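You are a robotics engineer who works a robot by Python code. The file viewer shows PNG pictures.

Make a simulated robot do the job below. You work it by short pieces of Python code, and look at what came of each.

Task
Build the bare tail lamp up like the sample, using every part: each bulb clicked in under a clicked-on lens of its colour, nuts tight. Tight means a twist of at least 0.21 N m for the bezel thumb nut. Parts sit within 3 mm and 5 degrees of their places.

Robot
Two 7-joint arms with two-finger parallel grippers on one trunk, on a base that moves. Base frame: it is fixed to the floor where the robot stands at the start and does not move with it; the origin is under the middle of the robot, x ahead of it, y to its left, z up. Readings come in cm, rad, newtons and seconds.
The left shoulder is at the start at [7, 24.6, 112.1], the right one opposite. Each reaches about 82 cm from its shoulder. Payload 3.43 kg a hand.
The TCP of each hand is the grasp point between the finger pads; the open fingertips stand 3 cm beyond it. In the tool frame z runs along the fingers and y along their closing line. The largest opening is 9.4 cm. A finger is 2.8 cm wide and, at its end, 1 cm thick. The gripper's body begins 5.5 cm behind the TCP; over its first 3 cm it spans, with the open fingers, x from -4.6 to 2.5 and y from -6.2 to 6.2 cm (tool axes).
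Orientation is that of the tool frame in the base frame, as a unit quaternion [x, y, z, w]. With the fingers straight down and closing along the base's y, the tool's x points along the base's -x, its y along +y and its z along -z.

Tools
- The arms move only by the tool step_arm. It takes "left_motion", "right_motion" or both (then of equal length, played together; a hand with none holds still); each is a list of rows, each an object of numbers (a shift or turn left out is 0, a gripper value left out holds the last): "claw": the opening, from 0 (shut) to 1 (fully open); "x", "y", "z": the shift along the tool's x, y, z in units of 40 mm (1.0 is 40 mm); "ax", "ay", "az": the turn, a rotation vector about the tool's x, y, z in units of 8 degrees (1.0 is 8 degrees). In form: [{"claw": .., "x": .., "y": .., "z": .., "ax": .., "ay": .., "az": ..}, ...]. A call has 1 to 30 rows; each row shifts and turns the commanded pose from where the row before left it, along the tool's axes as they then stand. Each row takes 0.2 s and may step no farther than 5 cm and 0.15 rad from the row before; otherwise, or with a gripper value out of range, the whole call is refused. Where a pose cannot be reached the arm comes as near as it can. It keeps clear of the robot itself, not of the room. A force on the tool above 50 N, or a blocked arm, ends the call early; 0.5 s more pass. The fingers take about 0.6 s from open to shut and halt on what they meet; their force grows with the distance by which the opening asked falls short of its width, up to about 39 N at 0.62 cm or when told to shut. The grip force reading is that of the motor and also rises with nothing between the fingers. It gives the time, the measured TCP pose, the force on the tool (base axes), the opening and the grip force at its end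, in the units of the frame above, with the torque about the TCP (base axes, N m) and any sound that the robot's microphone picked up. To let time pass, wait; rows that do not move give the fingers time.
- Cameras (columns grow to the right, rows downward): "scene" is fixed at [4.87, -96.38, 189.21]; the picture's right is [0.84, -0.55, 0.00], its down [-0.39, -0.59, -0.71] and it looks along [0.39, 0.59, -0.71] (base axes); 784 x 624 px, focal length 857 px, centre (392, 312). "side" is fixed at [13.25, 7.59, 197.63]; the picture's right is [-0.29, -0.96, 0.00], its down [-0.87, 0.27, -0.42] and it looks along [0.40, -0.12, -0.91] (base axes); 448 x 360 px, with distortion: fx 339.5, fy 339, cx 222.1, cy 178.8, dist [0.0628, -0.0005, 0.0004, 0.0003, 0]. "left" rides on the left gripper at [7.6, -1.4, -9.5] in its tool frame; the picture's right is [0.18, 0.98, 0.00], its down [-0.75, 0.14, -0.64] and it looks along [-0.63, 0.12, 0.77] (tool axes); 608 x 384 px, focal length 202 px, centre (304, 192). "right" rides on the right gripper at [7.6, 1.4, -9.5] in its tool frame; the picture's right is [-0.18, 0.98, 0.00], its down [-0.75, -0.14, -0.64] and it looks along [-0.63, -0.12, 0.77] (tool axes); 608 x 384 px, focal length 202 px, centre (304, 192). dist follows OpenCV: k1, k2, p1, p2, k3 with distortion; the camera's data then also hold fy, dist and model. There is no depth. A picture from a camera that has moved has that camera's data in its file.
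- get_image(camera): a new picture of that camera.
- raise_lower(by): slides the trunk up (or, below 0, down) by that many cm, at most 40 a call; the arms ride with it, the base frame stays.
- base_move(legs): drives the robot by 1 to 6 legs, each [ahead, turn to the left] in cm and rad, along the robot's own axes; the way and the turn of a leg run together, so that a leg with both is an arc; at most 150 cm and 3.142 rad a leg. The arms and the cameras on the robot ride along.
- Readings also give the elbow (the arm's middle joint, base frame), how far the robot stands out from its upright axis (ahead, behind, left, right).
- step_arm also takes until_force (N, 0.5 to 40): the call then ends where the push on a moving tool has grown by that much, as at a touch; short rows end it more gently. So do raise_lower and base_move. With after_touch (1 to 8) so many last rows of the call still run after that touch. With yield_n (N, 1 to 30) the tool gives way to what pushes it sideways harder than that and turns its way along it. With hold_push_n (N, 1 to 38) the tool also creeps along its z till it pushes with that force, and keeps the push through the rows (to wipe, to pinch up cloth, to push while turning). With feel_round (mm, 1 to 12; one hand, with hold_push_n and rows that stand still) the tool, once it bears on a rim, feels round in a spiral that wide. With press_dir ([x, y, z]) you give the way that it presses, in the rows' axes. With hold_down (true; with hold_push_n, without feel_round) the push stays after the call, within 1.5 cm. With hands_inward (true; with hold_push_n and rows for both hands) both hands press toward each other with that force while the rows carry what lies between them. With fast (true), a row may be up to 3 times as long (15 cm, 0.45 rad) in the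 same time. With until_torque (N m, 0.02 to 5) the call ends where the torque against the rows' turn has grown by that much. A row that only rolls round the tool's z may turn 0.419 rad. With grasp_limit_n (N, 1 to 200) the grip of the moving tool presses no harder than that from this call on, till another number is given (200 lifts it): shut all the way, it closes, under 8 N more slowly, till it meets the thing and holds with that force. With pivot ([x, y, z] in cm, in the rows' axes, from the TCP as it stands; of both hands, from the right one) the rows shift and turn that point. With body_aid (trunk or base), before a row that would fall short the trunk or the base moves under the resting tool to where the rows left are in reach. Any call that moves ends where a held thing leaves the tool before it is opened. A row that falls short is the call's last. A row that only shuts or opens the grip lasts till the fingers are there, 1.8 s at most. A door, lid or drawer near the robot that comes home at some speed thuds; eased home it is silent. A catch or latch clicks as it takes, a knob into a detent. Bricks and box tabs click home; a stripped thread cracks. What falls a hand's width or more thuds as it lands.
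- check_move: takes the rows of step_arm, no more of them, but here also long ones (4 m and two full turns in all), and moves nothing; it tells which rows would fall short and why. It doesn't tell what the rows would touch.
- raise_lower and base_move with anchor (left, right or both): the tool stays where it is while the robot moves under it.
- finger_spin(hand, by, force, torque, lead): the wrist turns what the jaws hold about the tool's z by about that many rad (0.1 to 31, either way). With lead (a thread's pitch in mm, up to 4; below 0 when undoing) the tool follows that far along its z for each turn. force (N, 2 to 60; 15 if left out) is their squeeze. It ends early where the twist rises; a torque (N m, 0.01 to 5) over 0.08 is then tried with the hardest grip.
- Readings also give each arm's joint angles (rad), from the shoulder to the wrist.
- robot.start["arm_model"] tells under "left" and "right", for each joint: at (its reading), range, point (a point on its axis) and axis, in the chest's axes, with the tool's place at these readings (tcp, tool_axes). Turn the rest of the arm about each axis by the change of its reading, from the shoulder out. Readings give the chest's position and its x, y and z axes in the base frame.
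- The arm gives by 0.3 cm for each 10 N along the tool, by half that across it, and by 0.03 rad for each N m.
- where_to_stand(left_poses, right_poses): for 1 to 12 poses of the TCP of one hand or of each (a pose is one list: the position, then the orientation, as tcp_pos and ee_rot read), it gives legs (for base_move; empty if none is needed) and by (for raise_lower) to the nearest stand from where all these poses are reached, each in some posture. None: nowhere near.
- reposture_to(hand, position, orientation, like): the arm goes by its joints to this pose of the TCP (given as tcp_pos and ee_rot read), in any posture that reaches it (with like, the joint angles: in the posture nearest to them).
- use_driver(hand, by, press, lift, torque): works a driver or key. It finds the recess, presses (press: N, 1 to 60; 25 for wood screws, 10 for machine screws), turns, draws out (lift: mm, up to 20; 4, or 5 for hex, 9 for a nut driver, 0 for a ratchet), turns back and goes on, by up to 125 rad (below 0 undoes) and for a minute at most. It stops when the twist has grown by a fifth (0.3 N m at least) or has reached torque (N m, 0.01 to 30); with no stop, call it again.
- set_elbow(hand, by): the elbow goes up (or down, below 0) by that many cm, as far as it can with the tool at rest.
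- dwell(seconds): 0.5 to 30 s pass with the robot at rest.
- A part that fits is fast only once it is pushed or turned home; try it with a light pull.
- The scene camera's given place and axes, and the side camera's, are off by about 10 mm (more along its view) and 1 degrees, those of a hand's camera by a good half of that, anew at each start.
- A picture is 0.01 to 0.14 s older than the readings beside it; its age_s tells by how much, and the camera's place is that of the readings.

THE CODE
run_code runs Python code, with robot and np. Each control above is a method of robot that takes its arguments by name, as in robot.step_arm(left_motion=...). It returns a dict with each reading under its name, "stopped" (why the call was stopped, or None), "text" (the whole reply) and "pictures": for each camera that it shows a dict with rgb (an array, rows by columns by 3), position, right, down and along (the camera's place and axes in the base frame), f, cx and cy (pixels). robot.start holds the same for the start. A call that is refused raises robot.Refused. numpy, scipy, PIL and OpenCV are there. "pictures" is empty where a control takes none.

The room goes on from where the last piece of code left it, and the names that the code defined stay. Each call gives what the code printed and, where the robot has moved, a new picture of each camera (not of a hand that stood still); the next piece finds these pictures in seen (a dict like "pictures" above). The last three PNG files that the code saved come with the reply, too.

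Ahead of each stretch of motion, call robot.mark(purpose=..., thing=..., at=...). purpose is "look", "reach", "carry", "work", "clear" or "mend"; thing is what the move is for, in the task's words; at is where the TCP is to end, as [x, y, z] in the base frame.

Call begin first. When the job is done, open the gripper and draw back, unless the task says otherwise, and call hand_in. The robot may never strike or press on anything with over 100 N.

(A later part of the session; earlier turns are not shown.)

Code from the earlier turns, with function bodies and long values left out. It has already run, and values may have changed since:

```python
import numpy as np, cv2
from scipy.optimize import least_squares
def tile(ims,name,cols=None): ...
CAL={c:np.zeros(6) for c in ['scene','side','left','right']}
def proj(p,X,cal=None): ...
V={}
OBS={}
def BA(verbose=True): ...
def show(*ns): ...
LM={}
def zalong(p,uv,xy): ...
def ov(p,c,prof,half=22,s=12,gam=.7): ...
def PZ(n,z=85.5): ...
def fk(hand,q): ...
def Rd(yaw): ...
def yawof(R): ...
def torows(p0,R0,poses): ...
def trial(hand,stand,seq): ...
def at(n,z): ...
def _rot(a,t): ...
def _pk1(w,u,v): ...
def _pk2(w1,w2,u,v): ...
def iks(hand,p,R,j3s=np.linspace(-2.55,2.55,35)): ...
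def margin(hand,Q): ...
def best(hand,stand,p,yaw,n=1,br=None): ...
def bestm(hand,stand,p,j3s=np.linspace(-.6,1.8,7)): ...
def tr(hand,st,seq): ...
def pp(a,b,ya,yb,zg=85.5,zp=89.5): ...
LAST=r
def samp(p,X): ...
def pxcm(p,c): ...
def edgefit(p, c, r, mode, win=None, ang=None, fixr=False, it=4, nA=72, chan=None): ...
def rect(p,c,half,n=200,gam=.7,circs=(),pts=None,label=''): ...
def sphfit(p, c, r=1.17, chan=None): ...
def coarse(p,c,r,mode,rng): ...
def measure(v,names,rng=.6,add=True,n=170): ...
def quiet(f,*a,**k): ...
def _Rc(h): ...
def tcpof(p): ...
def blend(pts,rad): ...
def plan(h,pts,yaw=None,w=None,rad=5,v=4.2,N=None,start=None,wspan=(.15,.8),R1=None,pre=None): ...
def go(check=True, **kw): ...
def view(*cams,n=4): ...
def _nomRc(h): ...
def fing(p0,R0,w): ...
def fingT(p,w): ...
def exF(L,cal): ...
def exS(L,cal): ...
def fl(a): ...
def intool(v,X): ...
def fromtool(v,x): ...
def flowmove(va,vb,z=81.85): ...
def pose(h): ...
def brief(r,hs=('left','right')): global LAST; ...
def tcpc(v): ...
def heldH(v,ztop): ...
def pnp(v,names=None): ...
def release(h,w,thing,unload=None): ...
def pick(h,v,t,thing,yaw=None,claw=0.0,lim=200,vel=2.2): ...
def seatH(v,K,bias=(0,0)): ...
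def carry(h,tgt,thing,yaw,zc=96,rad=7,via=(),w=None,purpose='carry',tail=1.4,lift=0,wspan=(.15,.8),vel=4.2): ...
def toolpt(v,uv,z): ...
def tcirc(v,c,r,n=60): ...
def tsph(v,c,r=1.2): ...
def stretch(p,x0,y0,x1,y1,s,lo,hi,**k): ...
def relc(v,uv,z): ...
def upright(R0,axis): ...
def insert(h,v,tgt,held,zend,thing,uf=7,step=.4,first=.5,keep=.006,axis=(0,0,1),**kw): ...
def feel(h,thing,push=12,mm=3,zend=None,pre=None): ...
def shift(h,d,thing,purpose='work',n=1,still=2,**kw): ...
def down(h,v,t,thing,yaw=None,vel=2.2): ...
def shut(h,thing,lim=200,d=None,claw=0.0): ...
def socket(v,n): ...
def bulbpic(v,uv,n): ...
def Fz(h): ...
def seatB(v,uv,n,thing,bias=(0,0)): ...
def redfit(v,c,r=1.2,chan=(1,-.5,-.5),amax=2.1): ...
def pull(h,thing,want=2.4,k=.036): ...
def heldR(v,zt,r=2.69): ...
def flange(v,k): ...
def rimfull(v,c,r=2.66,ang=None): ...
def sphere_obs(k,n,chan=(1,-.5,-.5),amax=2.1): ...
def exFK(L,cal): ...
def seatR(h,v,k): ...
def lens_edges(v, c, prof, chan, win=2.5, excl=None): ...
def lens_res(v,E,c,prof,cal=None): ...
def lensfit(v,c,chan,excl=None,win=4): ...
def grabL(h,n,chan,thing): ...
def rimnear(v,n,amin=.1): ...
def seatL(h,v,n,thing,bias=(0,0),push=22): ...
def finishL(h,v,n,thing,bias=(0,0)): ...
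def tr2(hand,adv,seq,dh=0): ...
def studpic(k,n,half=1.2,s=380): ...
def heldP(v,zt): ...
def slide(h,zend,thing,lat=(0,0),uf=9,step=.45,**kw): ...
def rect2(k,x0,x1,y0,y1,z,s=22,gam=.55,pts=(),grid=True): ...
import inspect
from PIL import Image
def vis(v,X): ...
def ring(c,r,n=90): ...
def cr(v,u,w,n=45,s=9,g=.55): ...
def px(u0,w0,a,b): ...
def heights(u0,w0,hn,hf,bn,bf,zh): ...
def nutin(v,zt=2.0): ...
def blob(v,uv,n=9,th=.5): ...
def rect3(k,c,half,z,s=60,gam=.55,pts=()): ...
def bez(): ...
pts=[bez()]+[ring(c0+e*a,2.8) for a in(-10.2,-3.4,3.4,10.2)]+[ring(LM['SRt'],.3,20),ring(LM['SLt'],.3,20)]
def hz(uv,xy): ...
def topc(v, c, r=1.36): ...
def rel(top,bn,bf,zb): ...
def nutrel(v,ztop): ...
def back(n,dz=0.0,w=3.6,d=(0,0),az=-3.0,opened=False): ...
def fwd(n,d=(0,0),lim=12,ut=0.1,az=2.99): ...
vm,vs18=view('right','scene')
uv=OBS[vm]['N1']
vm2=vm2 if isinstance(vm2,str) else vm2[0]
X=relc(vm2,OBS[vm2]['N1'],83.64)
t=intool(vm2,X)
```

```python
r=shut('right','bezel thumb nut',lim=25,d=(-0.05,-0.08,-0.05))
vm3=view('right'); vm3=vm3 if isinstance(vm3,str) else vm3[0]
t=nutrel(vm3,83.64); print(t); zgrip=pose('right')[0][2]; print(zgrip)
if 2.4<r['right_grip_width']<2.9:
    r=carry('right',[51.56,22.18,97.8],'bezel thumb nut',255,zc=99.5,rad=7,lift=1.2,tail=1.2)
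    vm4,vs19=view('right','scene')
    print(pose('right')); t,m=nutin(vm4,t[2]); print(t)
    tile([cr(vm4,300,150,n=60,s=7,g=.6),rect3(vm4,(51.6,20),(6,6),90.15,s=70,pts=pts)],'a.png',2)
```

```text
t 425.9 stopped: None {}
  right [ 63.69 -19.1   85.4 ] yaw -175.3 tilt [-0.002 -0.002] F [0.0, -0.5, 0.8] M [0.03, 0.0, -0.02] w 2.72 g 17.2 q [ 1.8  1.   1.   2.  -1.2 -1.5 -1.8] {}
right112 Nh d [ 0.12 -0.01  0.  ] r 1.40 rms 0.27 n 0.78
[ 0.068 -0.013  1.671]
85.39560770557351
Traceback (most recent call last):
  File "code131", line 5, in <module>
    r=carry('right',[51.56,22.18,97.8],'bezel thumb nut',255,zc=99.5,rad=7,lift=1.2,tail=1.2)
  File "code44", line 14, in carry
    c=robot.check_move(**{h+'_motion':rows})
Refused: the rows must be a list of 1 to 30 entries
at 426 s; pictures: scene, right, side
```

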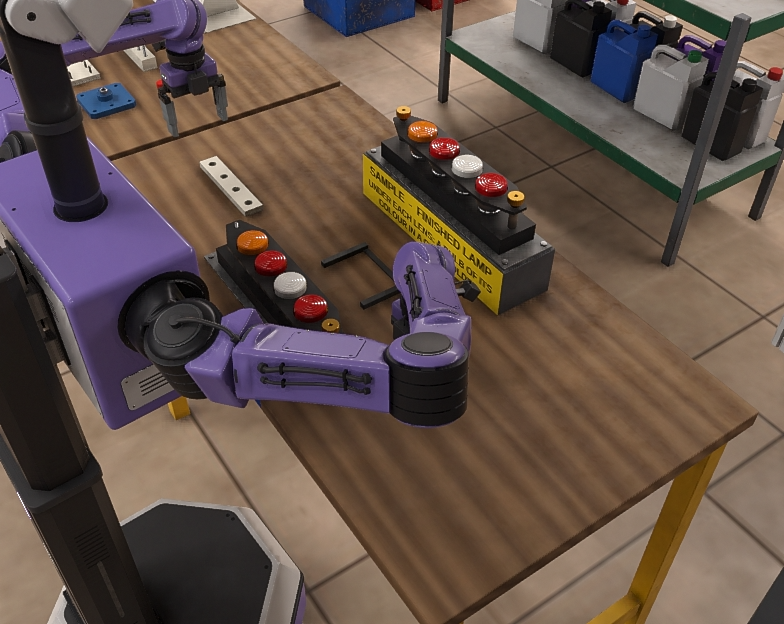

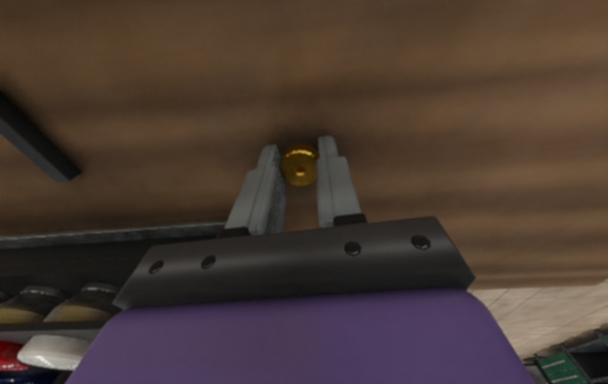

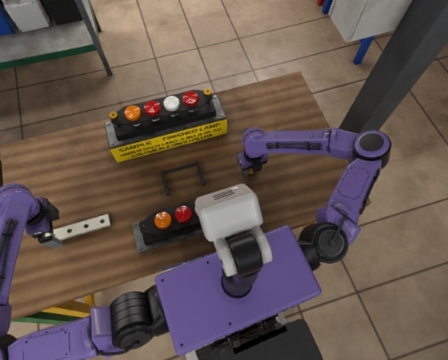

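```python
rows,W=plan('right',[[63.7,-19.1,99.5],[51.56,22.18,99.5]],yaw=-105,rad=7); print(len(rows), [round(yawof(w[1])) for w in W])
if len(rows)<24:
    r=carry('right',[51.56,22.18,97.7],'bezel thumb nut',-105,zc=99.5,rad=7,lift=1.2,tail=1.2)
    vm4,vs19=view('right','scene')
    print(pose('right')); t,m=nutin(vm4,1.75); print(t)
    tile([cr(vm4,300,150,n=60,s=7,g=.6),rect3(vm4,(51.6,20),(6,6),90.15,s=70,pts=pts)],'a.png',2)
```

```text
15 [-175, -175, -175, -171, -165, -158, -152, -145, -139, -132, -125, -119, -112, -107, -105]
t 429.9 stopped: None {}
  right [51.67 22.33 97.87] yaw -105.0 tilt [0.005 0.006] F [-0.5, -0.2, -0.7] M [0.01, 0.01, -0.01] w 2.71 g 22.5 q [ 1.9 -0.2  1.5  1.4 -0.7 -1.7 -2.2] {}
(array([51.673, 22.333, 97.867]), array([[ 0.259,  0.966,  0.005],
       [ 0.966, -0.259,  0.006],
       [ 0.007,  0.003, -1.   ]]))
right113 Nh d [0.01 0.05 0.  ] r 1.40 rms 0.36 n 0.71
[ 0.002 -0.032  1.75 ]
at 430 s; pictures: scene, right, side, a.png
```

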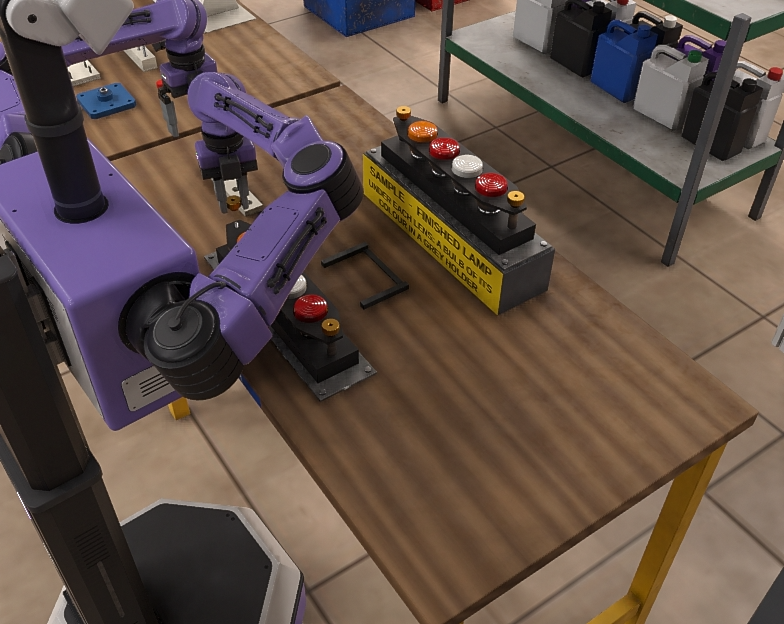

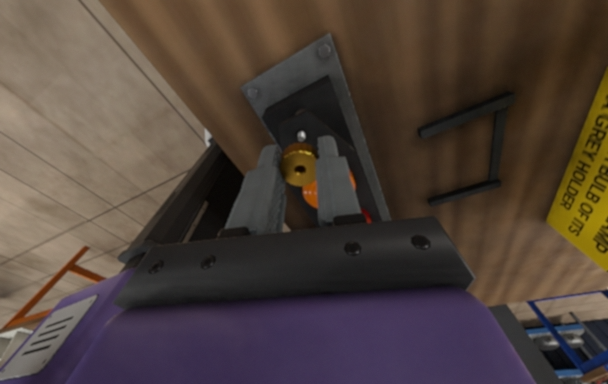

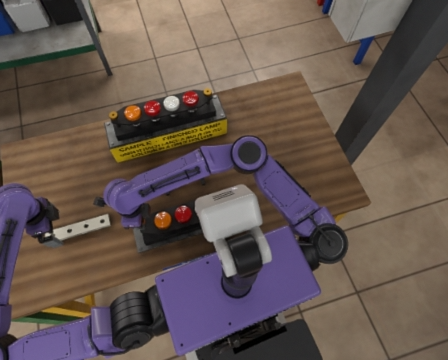

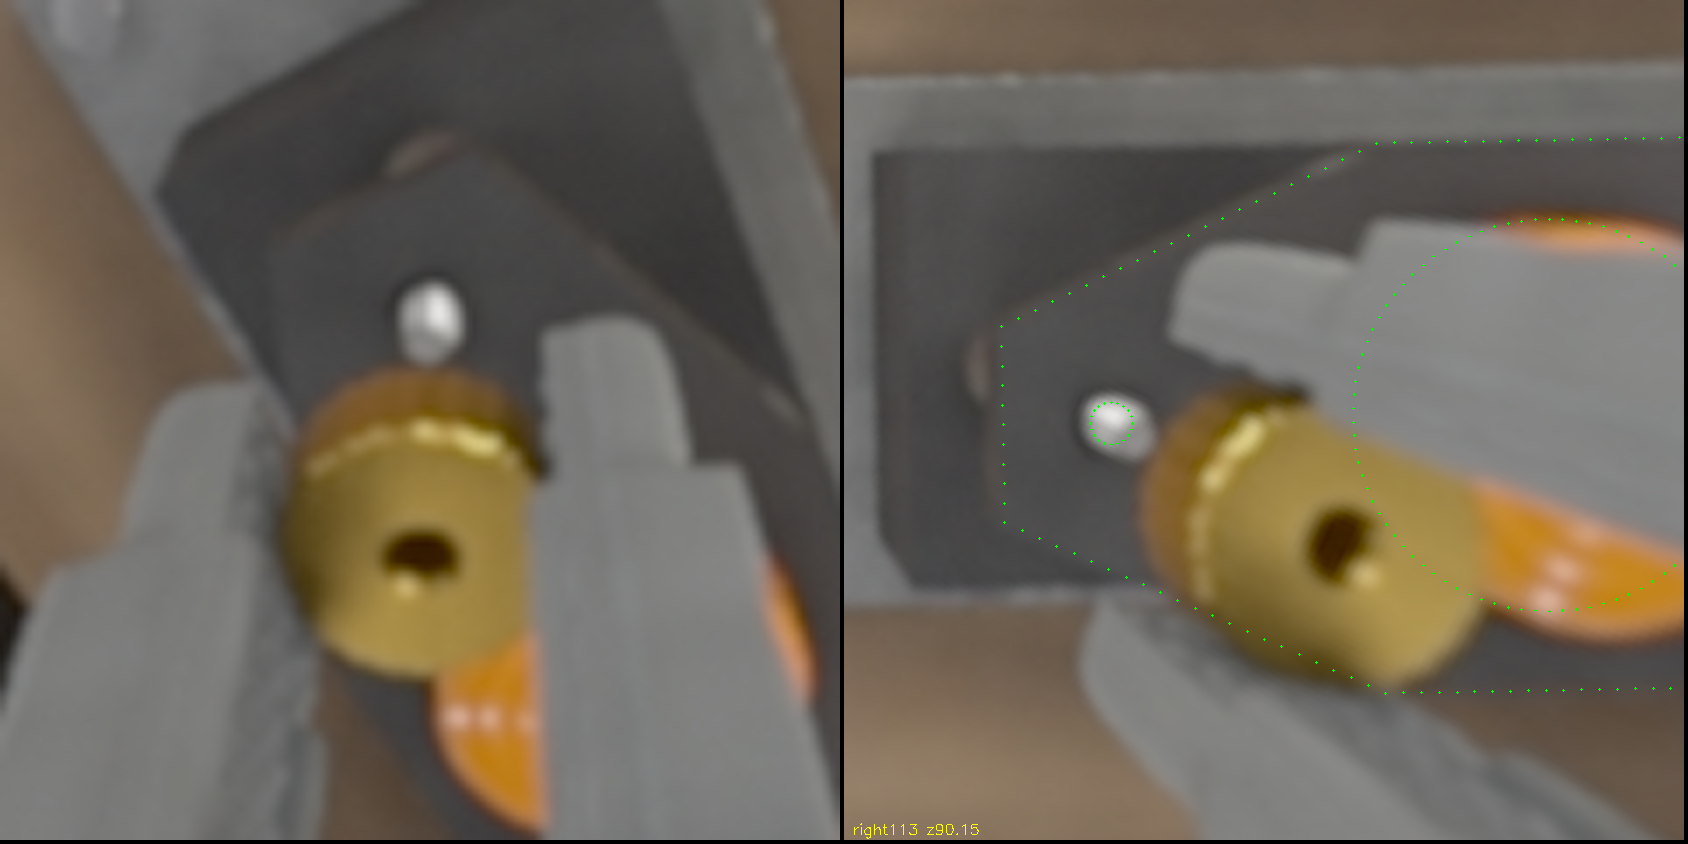

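```python
S=relc(vm4,(301.6,138.1),91.05); print(S,intool(vm4,S))
S2=relc(vm4,(240+432/7,90+282/7+3.9),90.3); print(S2)
tgt=0.55*S[:2]+0.2*S2[:2]+0.25*LM['SLt'][:2]
held=np.array([0.0,-0.04,3.6])
r=insert('right',vm4,tgt,held,94.0,'bezel thumb nut',uf=3.5,step=.33,first=1.0)
vm5,vs20=view('right','scene')
print(pose('right')[0]); t,m=nutin(vm5,1.72); print(t,fromtool(vm5,t))
tile([cr(vm5,300,160,n=60,s=7,g=.6),rect3(vm5,(51.6,20),(6,6),90.15,s=70,pts=pts),cr(vs20,237,222,n=30,s=14)],'a.png',2)
```

```text
[51.631 22.282 91.05 ] [-0.154 -0.081  6.803]
[51.638 22.305 90.3  ]
shift [-0.05 -0.11] to [51.65 22.25]
t 432.5 stopped: stopped in row 9 (right hand): the force on the tool changed by as much as was asked; the commanded pose now lies on the row's line, as far along as the tool got {}
  right [51.63 22.27 94.61] yaw -105.1 tilt [-0.002 -0.004] F [0.6, -0.4, -1.5] M [0.05, -0.01, 0.02] w 2.71 g 22.5 q [ 1.8 -0.3  1.4  1.4 -0.8 -1.7 -2.3] {}
[51.628 22.265 94.61 ]
right114 Nh d [0.03 0.07 0.  ] r 1.42 rms 0.36 n 0.76
[ 0.023 -0.02   1.72 ] [51.587 22.375 93.001]
at 433 s; pictures: scene, right, side, a.png
```

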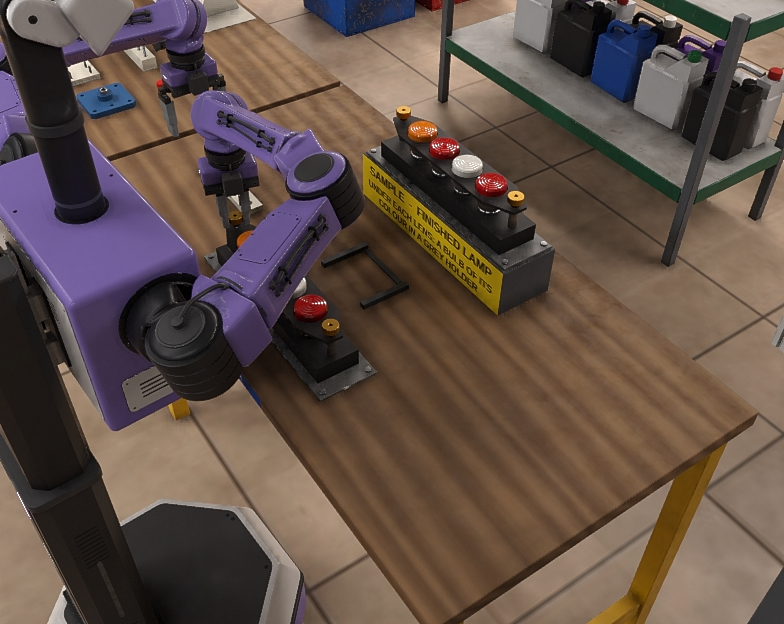

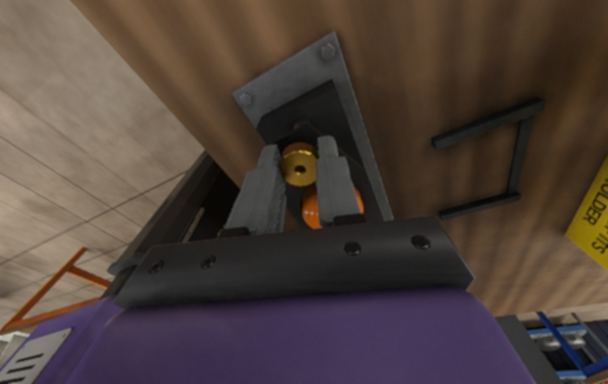

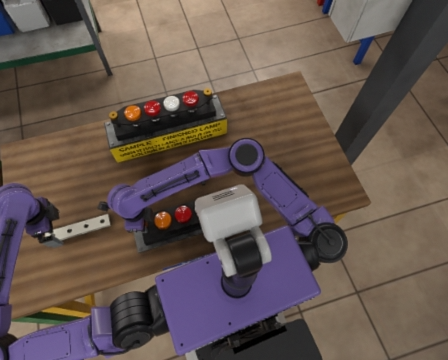

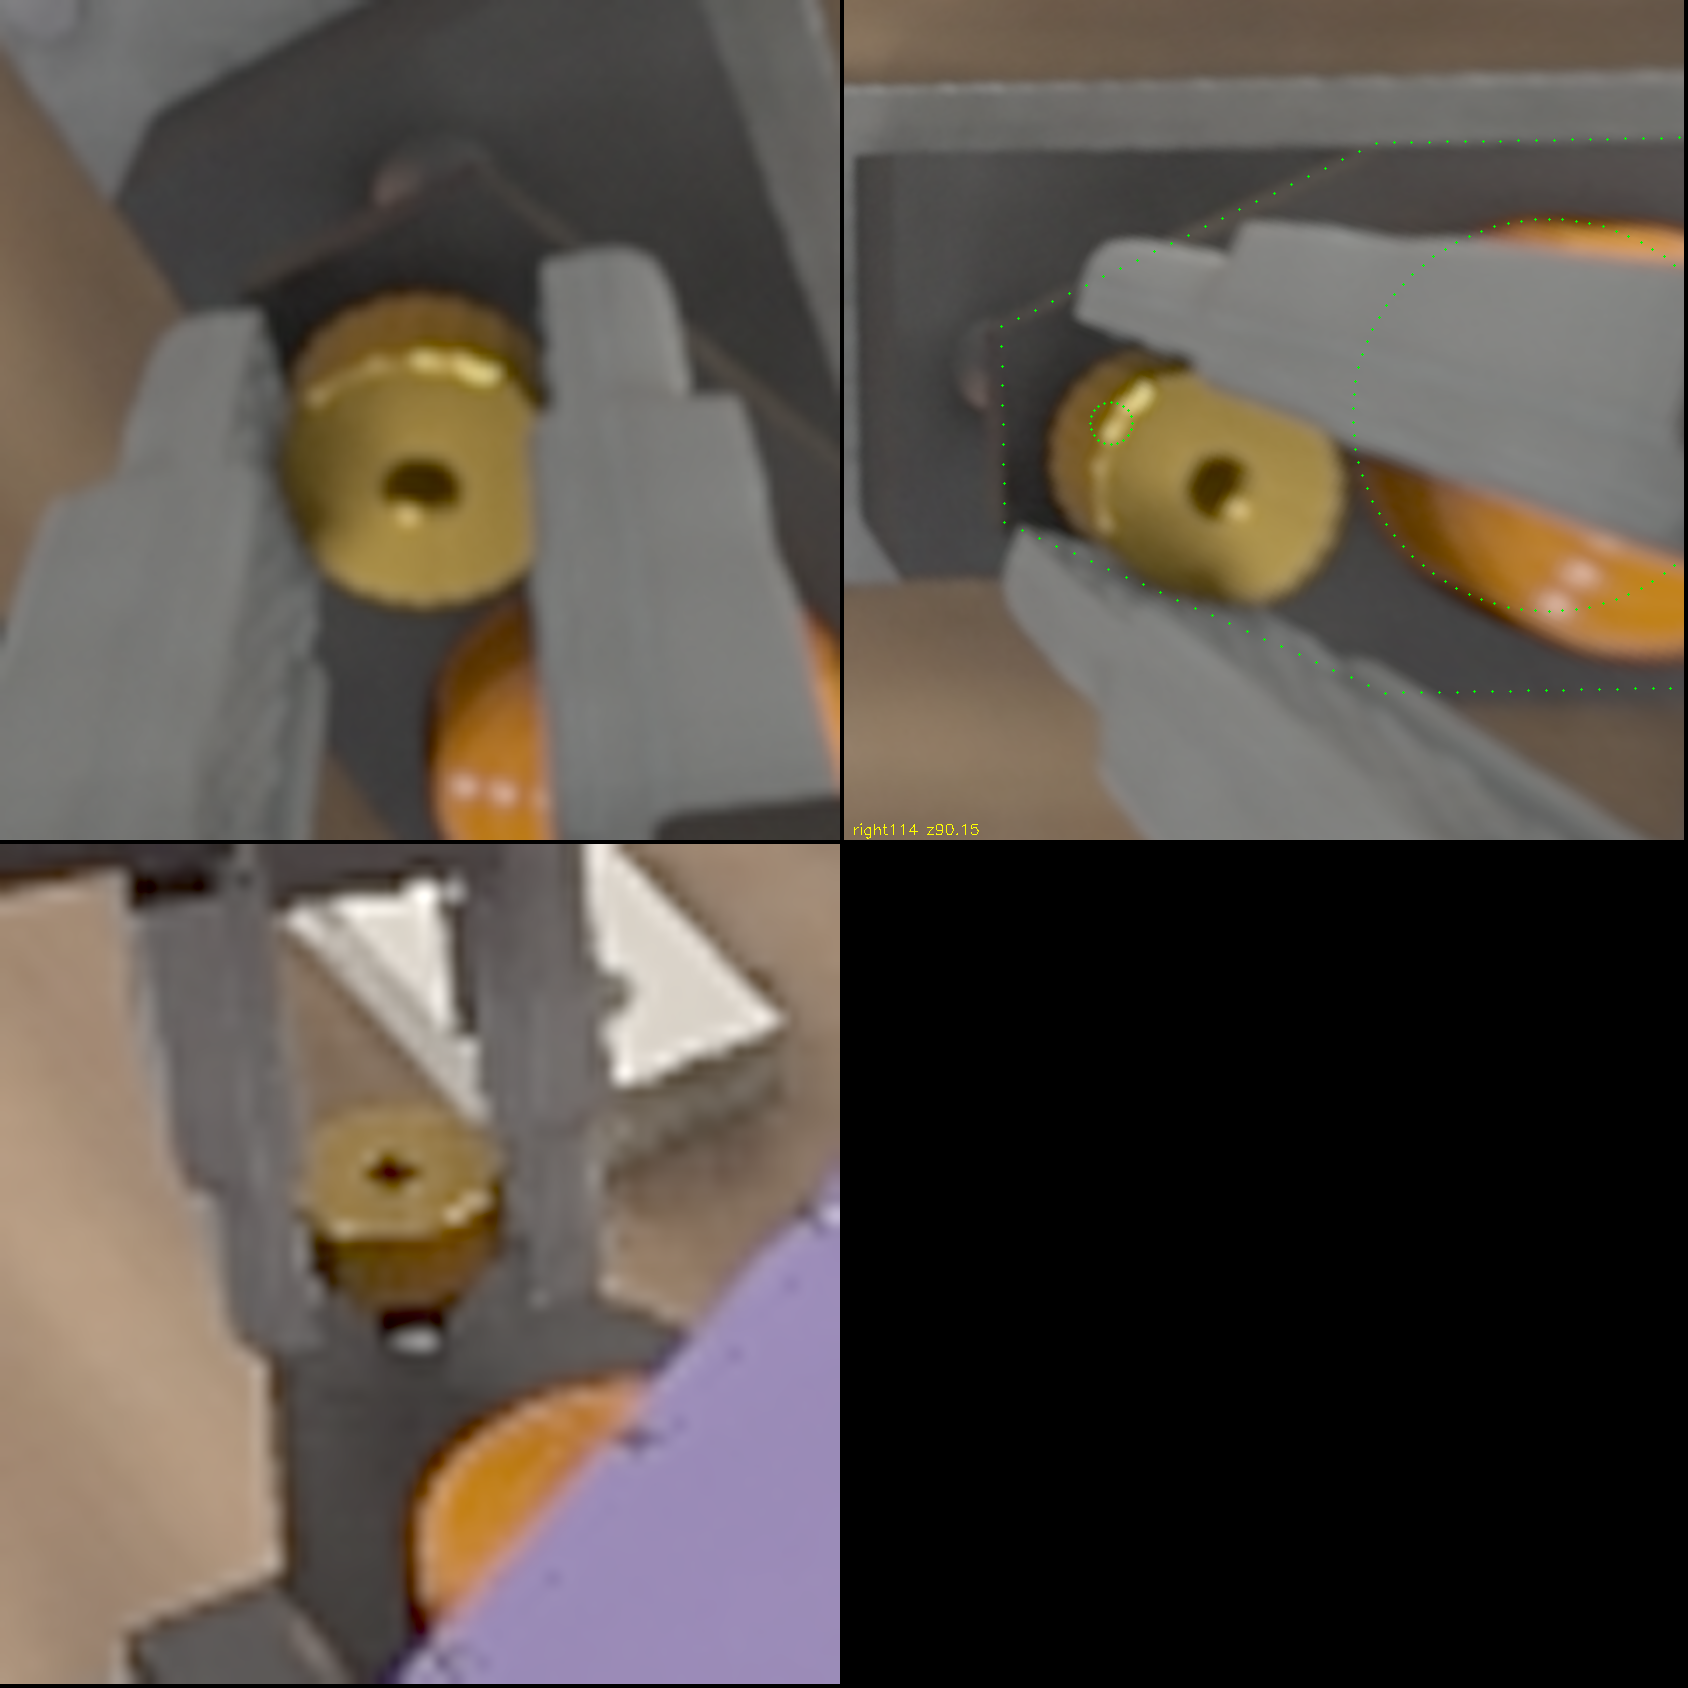

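```python
p=V[vs20]; print(hz(np.array([235.0,215.45]),LM['SLt'][:2]))
r=shift('right',np.array([-0.03,-0.04,-0.36]),'bezel thumb nut',n=3,still=2,until_force=8)
vm6,vs21=view('right','scene')
print(pose('right')[0]); t,m=nutin(vm6,1.72); print(t,fromtool(vm6,t))
tile([cr(vm6,300,160,n=60,s=7,g=.6),cr(vs21,237,222,n=30,s=14)],'a.png',2)
```

```text
(np.float64(92.86), array([ 0.11, -0.02]))
t 433.8 stopped: None {}
  right [51.57 22.18 94.48] yaw -105.1 tilt [ 0.001 -0.003] F [0.8, -0.3, -1.0] M [-0.04, 0.01, 0.01] w 2.71 g 22.6 q [ 1.8 -0.2  1.4  1.4 -0.8 -1.7 -2.3] {'right_mean force': [0.69, 0.08, -0.32]}
[51.568 22.182 94.484]
right115 Nh d [0.02 0.07 0.  ] r 1.41 rms 0.39 n 0.76
[ 0.026 -0.028  1.72 ] [51.668 22.213 92.737]
at 434 s; pictures: scene, side, a.png
```

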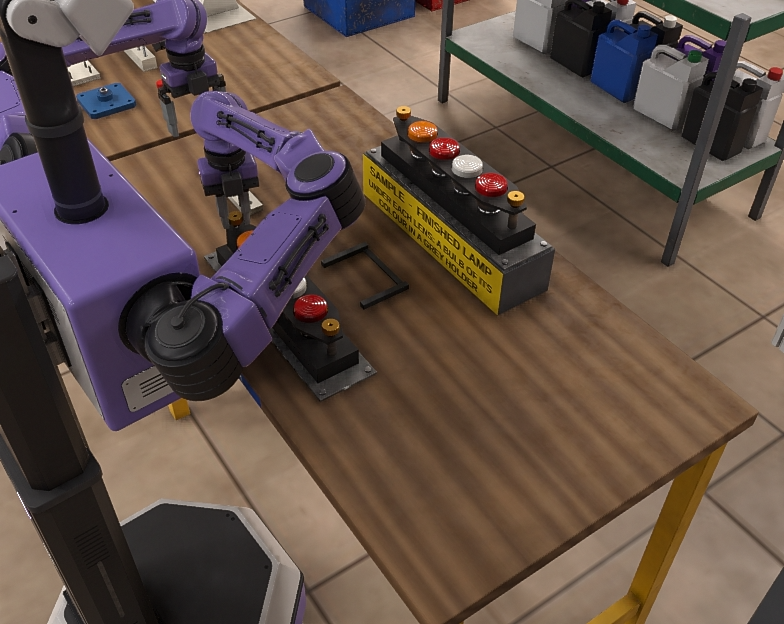

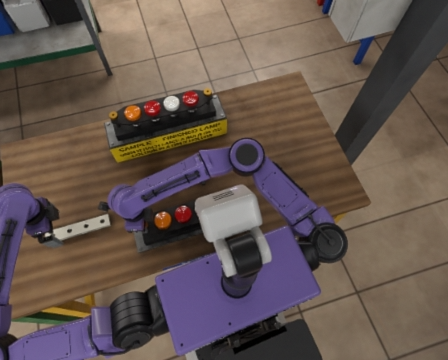

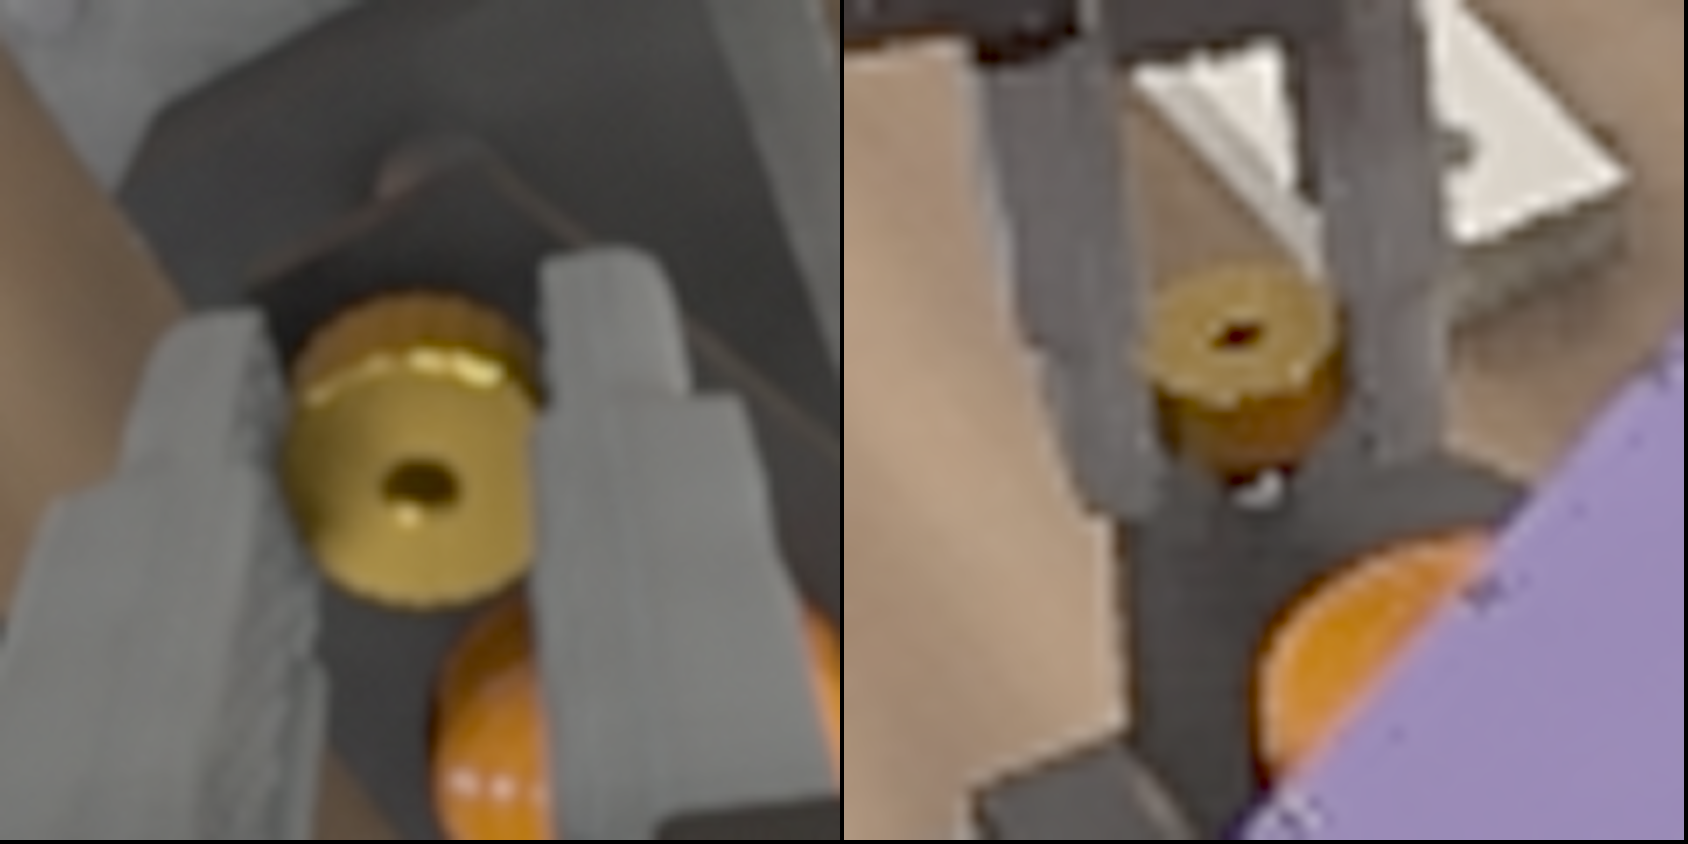

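```python
p,R=pose('right'); robot.mark(purpose='work',thing='bezel thumb nut',at=fl(p+[0,0,-.2]))
rows=[{'z':0.0}]*3+[{'az':1.0},{'az':2.0}]+[{'az':2.99}]*9
r=robot.step_arm(right_motion=rows,hold_push_n=4,until_torque=0.15)
brief(r,('right',))
vm7,vs22=view('right','scene')
print(pose('right')[0]); t,m=nutin(vm7,1.72); print(t,fromtool(vm7,t))
tile([cr(vm7,300,160,n=60,s=7,g=.6),cr(vs22,237,222,n=30,s=14)],'a.png',2)
```

```text
t 437.1 stopped: None {'right hand out of reach, approached as far as the arm can': "row 11 (row 11: the arm would meet the robot's body; short by 0.0 cm and 0.087 rad)"}
  right [51.54 22.24 94.28] yaw 92.2 tilt [-0.001  0.002] F [2.5, 3.3, 4.1] M [0.0, 0.01, 0.02] w 2.7 g 22.7 q [ 2.2 -0.3  1.1  1.4 -0.5 -1.3  0.3] {}
[51.543 22.243 94.276]
right116 Nh d [-0.   -0.11  0.  ] r 1.38 rms 0.39 n 0.81
[ 0.057 -0.023  1.72 ] [51.557 22.171 92.602]
at 437 s; pictures: scene, right, side, a.png
```

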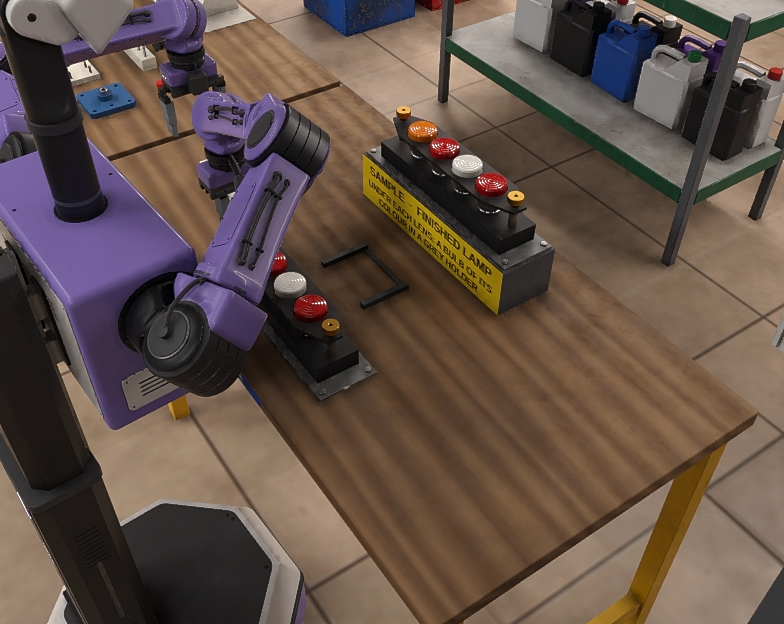

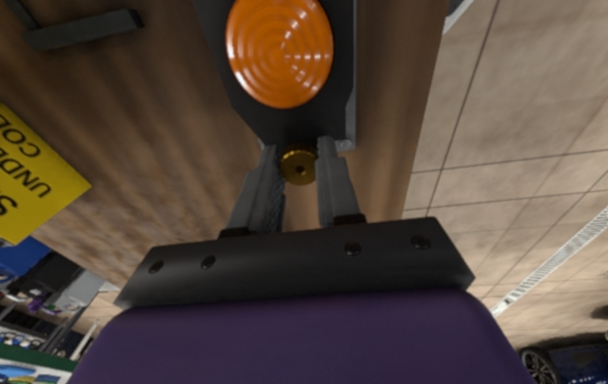

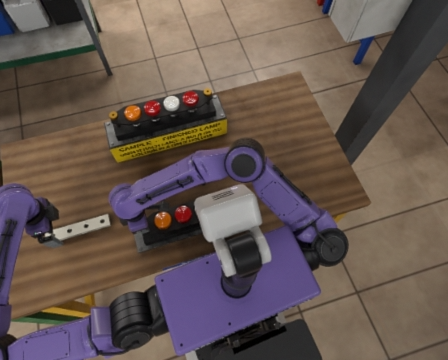

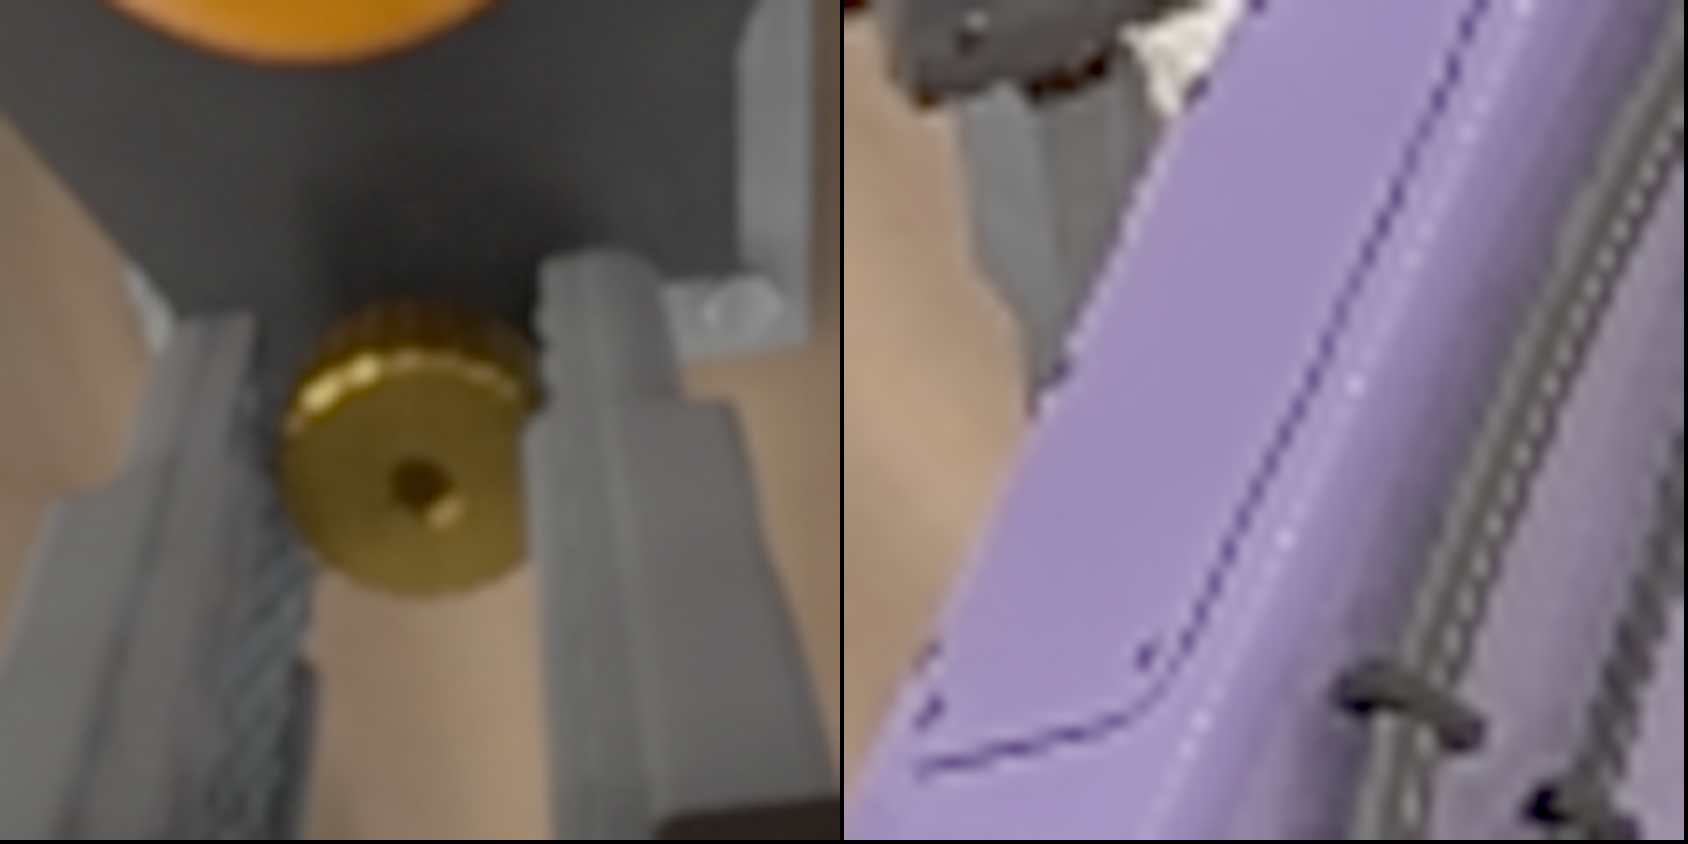

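```python
print(LAST["right joints allow a turn about the tool's z of"] if "right joints allow a turn about the tool's z of" in LAST else None, LAST['right_joint angles'],LAST['right_elbow'])
for nb,nf in [(7,7),(7,8),(7,10),(8,8),(8,9),(8,10),(8,12),(9,9),(9,10)]:
    rows=[{'az':-2.99}]*nb+[{'az':2.99}]*nf
    print(nb,nf,robot.check_move(right_motion=rows)['text'][:260])
```

```text
[0.0, -4.014] [2.152, -0.349, 1.143, 1.398, -0.475, -1.337, 0.302] [48.28, -9.08, 125.87]
7 7 every row is in reach
7 8 every row is in reach
7 10 every row is in reach
8 8 every row is in reach
8 9 every row is in reach
8 10 every row is in reach
8 12 every row is in reach
9 9 every row is in reach
9 10 every row is in reach
at 437 s; pictures: scene, side
```

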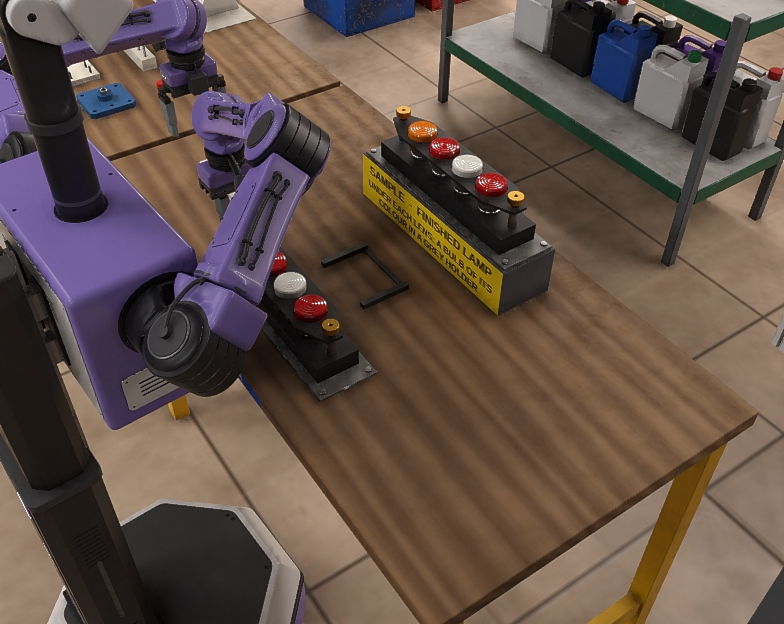

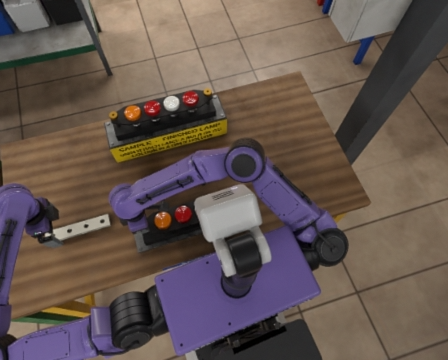

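```python
zn=92.58
def stroke(nb,nf,zn):
    back(nb,az=-2.99,w=3.5)
    v,vs=view('right','scene'); t=nutrel(v,zn); print('   nut in hand',t.round(2))
    d=(t[0]*.7 if abs(t[0])>.15 else 0, (t[1]+.03)*.7 if abs(t[1]+.03)>.13 else 0)
    return fwd(nf,d=d),v,vs
log=[]
for nb in (7,10,10):
    r,v,vs=stroke(nb,10,zn); log.append((v,vs)); zn-=.075
    if r['stopped'] or any('out of reach' in k for k in r) or np.linalg.norm(r['right_force'])>11: break
for v,vs in log: print(vs, hz(topc(vs,(235,217))[0],LM['SLt'][:2]))
tile([cr(vs,237,222,n=20,s=12) for v,vs in log]+[cr(v,300,160,n=40,s=6) for v,vs in log],'a.png',len(log))
```

```text
t 440.4 stopped: None {}
  right [51.48 22.19 94.21] yaw -100.2 tilt [-0.003 -0.006] F [0.2, 0.2, 0.6] M [-0.02, 0.02, -0.01] w 3.51 g 0.1 q [ 1.6 -0.2  1.6  1.4 -0.9 -1.9 -2.2] {}
right117 Nh d [0.11 0.02 0.  ] r 1.43 rms 0.44 n 0.97
   nut in hand [-0.01  0.07  1.6 ]
t 443.9 stopped: None {}
  right [51.61 22.2  94.04] yaw 20.5 tilt [-0.002 -0.   ] F [2.4, 2.6, 0.7] M [0.02, -0.04, 0.0] w 2.6 g 10.5 q [ 2.1 -0.3  1.2  1.4 -0.5 -1.4  1.6] {}
t 447.8 stopped: None {}
  right [51.58 22.06 94.23] yaw -100.4 tilt [-0.002 -0.003] F [0.6, 0.9, 0.0] M [-0.02, 0.0, -0.04] w 3.46 g 0.1 q [ 1.4 -0.3  1.7  1.4 -1.  -2.2 -2.1] {}
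right118 Nh d [0.06 0.05 0.  ] r 1.43 rms 0.43 n 1.00
   nut in hand [0.01 0.02 1.73]
t 451.2 stopped: None {}
  right [51.64 22.33 94.13] yaw 20.3 tilt [ 0.001 -0.002] F [2.8, 1.9, 0.0] M [0.08, -0.01, 0.01] w 2.57 g 9.9 q [ 2.1 -0.3  1.2  1.4 -0.5 -1.4  1.6] {}
t 454.4 stopped: None {}
  right [51.51 22.13 94.24] yaw -100.2 tilt [ 0.002 -0.003] F [0.0, -0.2, -0.9] M [-0.01, -0.02, 0.01] w 3.47 g 0.1 q [ 1.4 -0.3  1.8  1.4 -1.  -2.2 -2.1] {}
right119 Nh d [ 0.1  -0.02  0.  ] r 1.42 rms 0.40 n 1.00
   nut in hand [-0.05  0.08  1.82]
t 458.0 stopped: None {}
  right [51.64 22.29 94.03] yaw 20.3 tilt [-0.006 -0.003] F [2.7, 1.7, 0.6] M [0.1, -0.06, -0.01] w 2.56 g 11.1 q [ 2.1 -0.3  1.2  1.4 -0.5 -1.4  1.6] {}
Traceback (most recent call last):
  File "code137", line 11, in <module>
    for v,vs in log: print(vs, hz(topc(vs,(235,217))[0],LM['SLt'][:2]))
                               ~~^^^^^^^^^^^^^^^^^^^^^^^^^^^^^^^^^^^^^
  File "code119", line 3, in hz
    f=least_squares(lambda z:proj(p,np.r_[xy,z],cal)-uv,[92.]); return f.x[0].round(2),f.fun.round(2)
  File "code119", line 3, in <lambda>
    f=least_squares(lambda z:proj(p,np.r_[xy,z],cal)-uv,[92.]); return f.x[0].round(2),f.fun.round(2)
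                             ~~~~^^^^^^^^^^^^^^^^^^^
IndexError: only integers, slices (`:`), ellipsis (`...`), numpy.newaxis (`None`) and integer or boolean arrays are valid indices
at 458 s; pictures: scene, right, side
```

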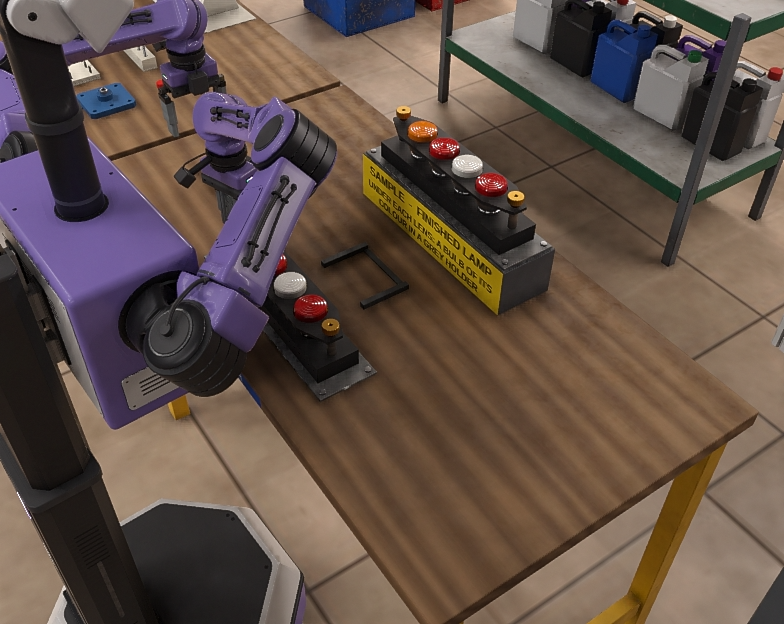

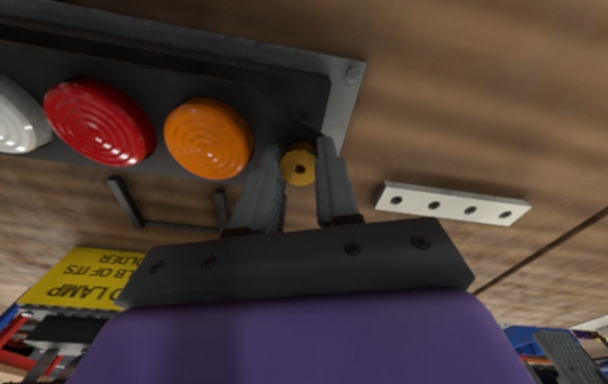

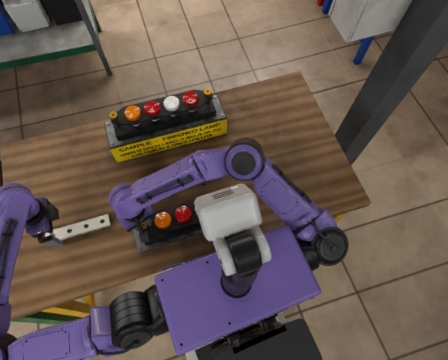

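```python
def hz(uv,xy):
    f=least_squares(lambda z:proj(V['scene90'],np.r_[xy,z],CAL['scene'])-uv,[92.]); return f.x[0].round(2),f.fun.round(2)
for v,vs in log:
    try: print(vs, topc(vs,(235,217)), hz(topc(vs,(235,217))[0],LM['SLt'][:2]))
    except Exception as ex: print(vs,ex)
tile([cr(vs,237,222,n=20,s=12) for v,vs in log]+[rect3(v,(51.6,22),(3.5,3.5),90.15,s=68,pts=pts) for v,vs in log],'a.png',len(log))
```

```text
scene117 (array([233.228, 213.333]), np.float64(17.875), np.float64(21.0)) (np.float64(93.39), array([ 1.54, -0.23]))
scene118 (array([234.081, 213.537]), np.float64(17.125), np.float64(18.625)) (np.float64(93.32), array([ 0.74, -0.11]))
scene119 (array([234.057, 213.825]), np.float64(17.125), np.float64(18.875)) (np.float64(93.25), array([ 0.8 , -0.12]))
at 458 s; pictures: a.png
```

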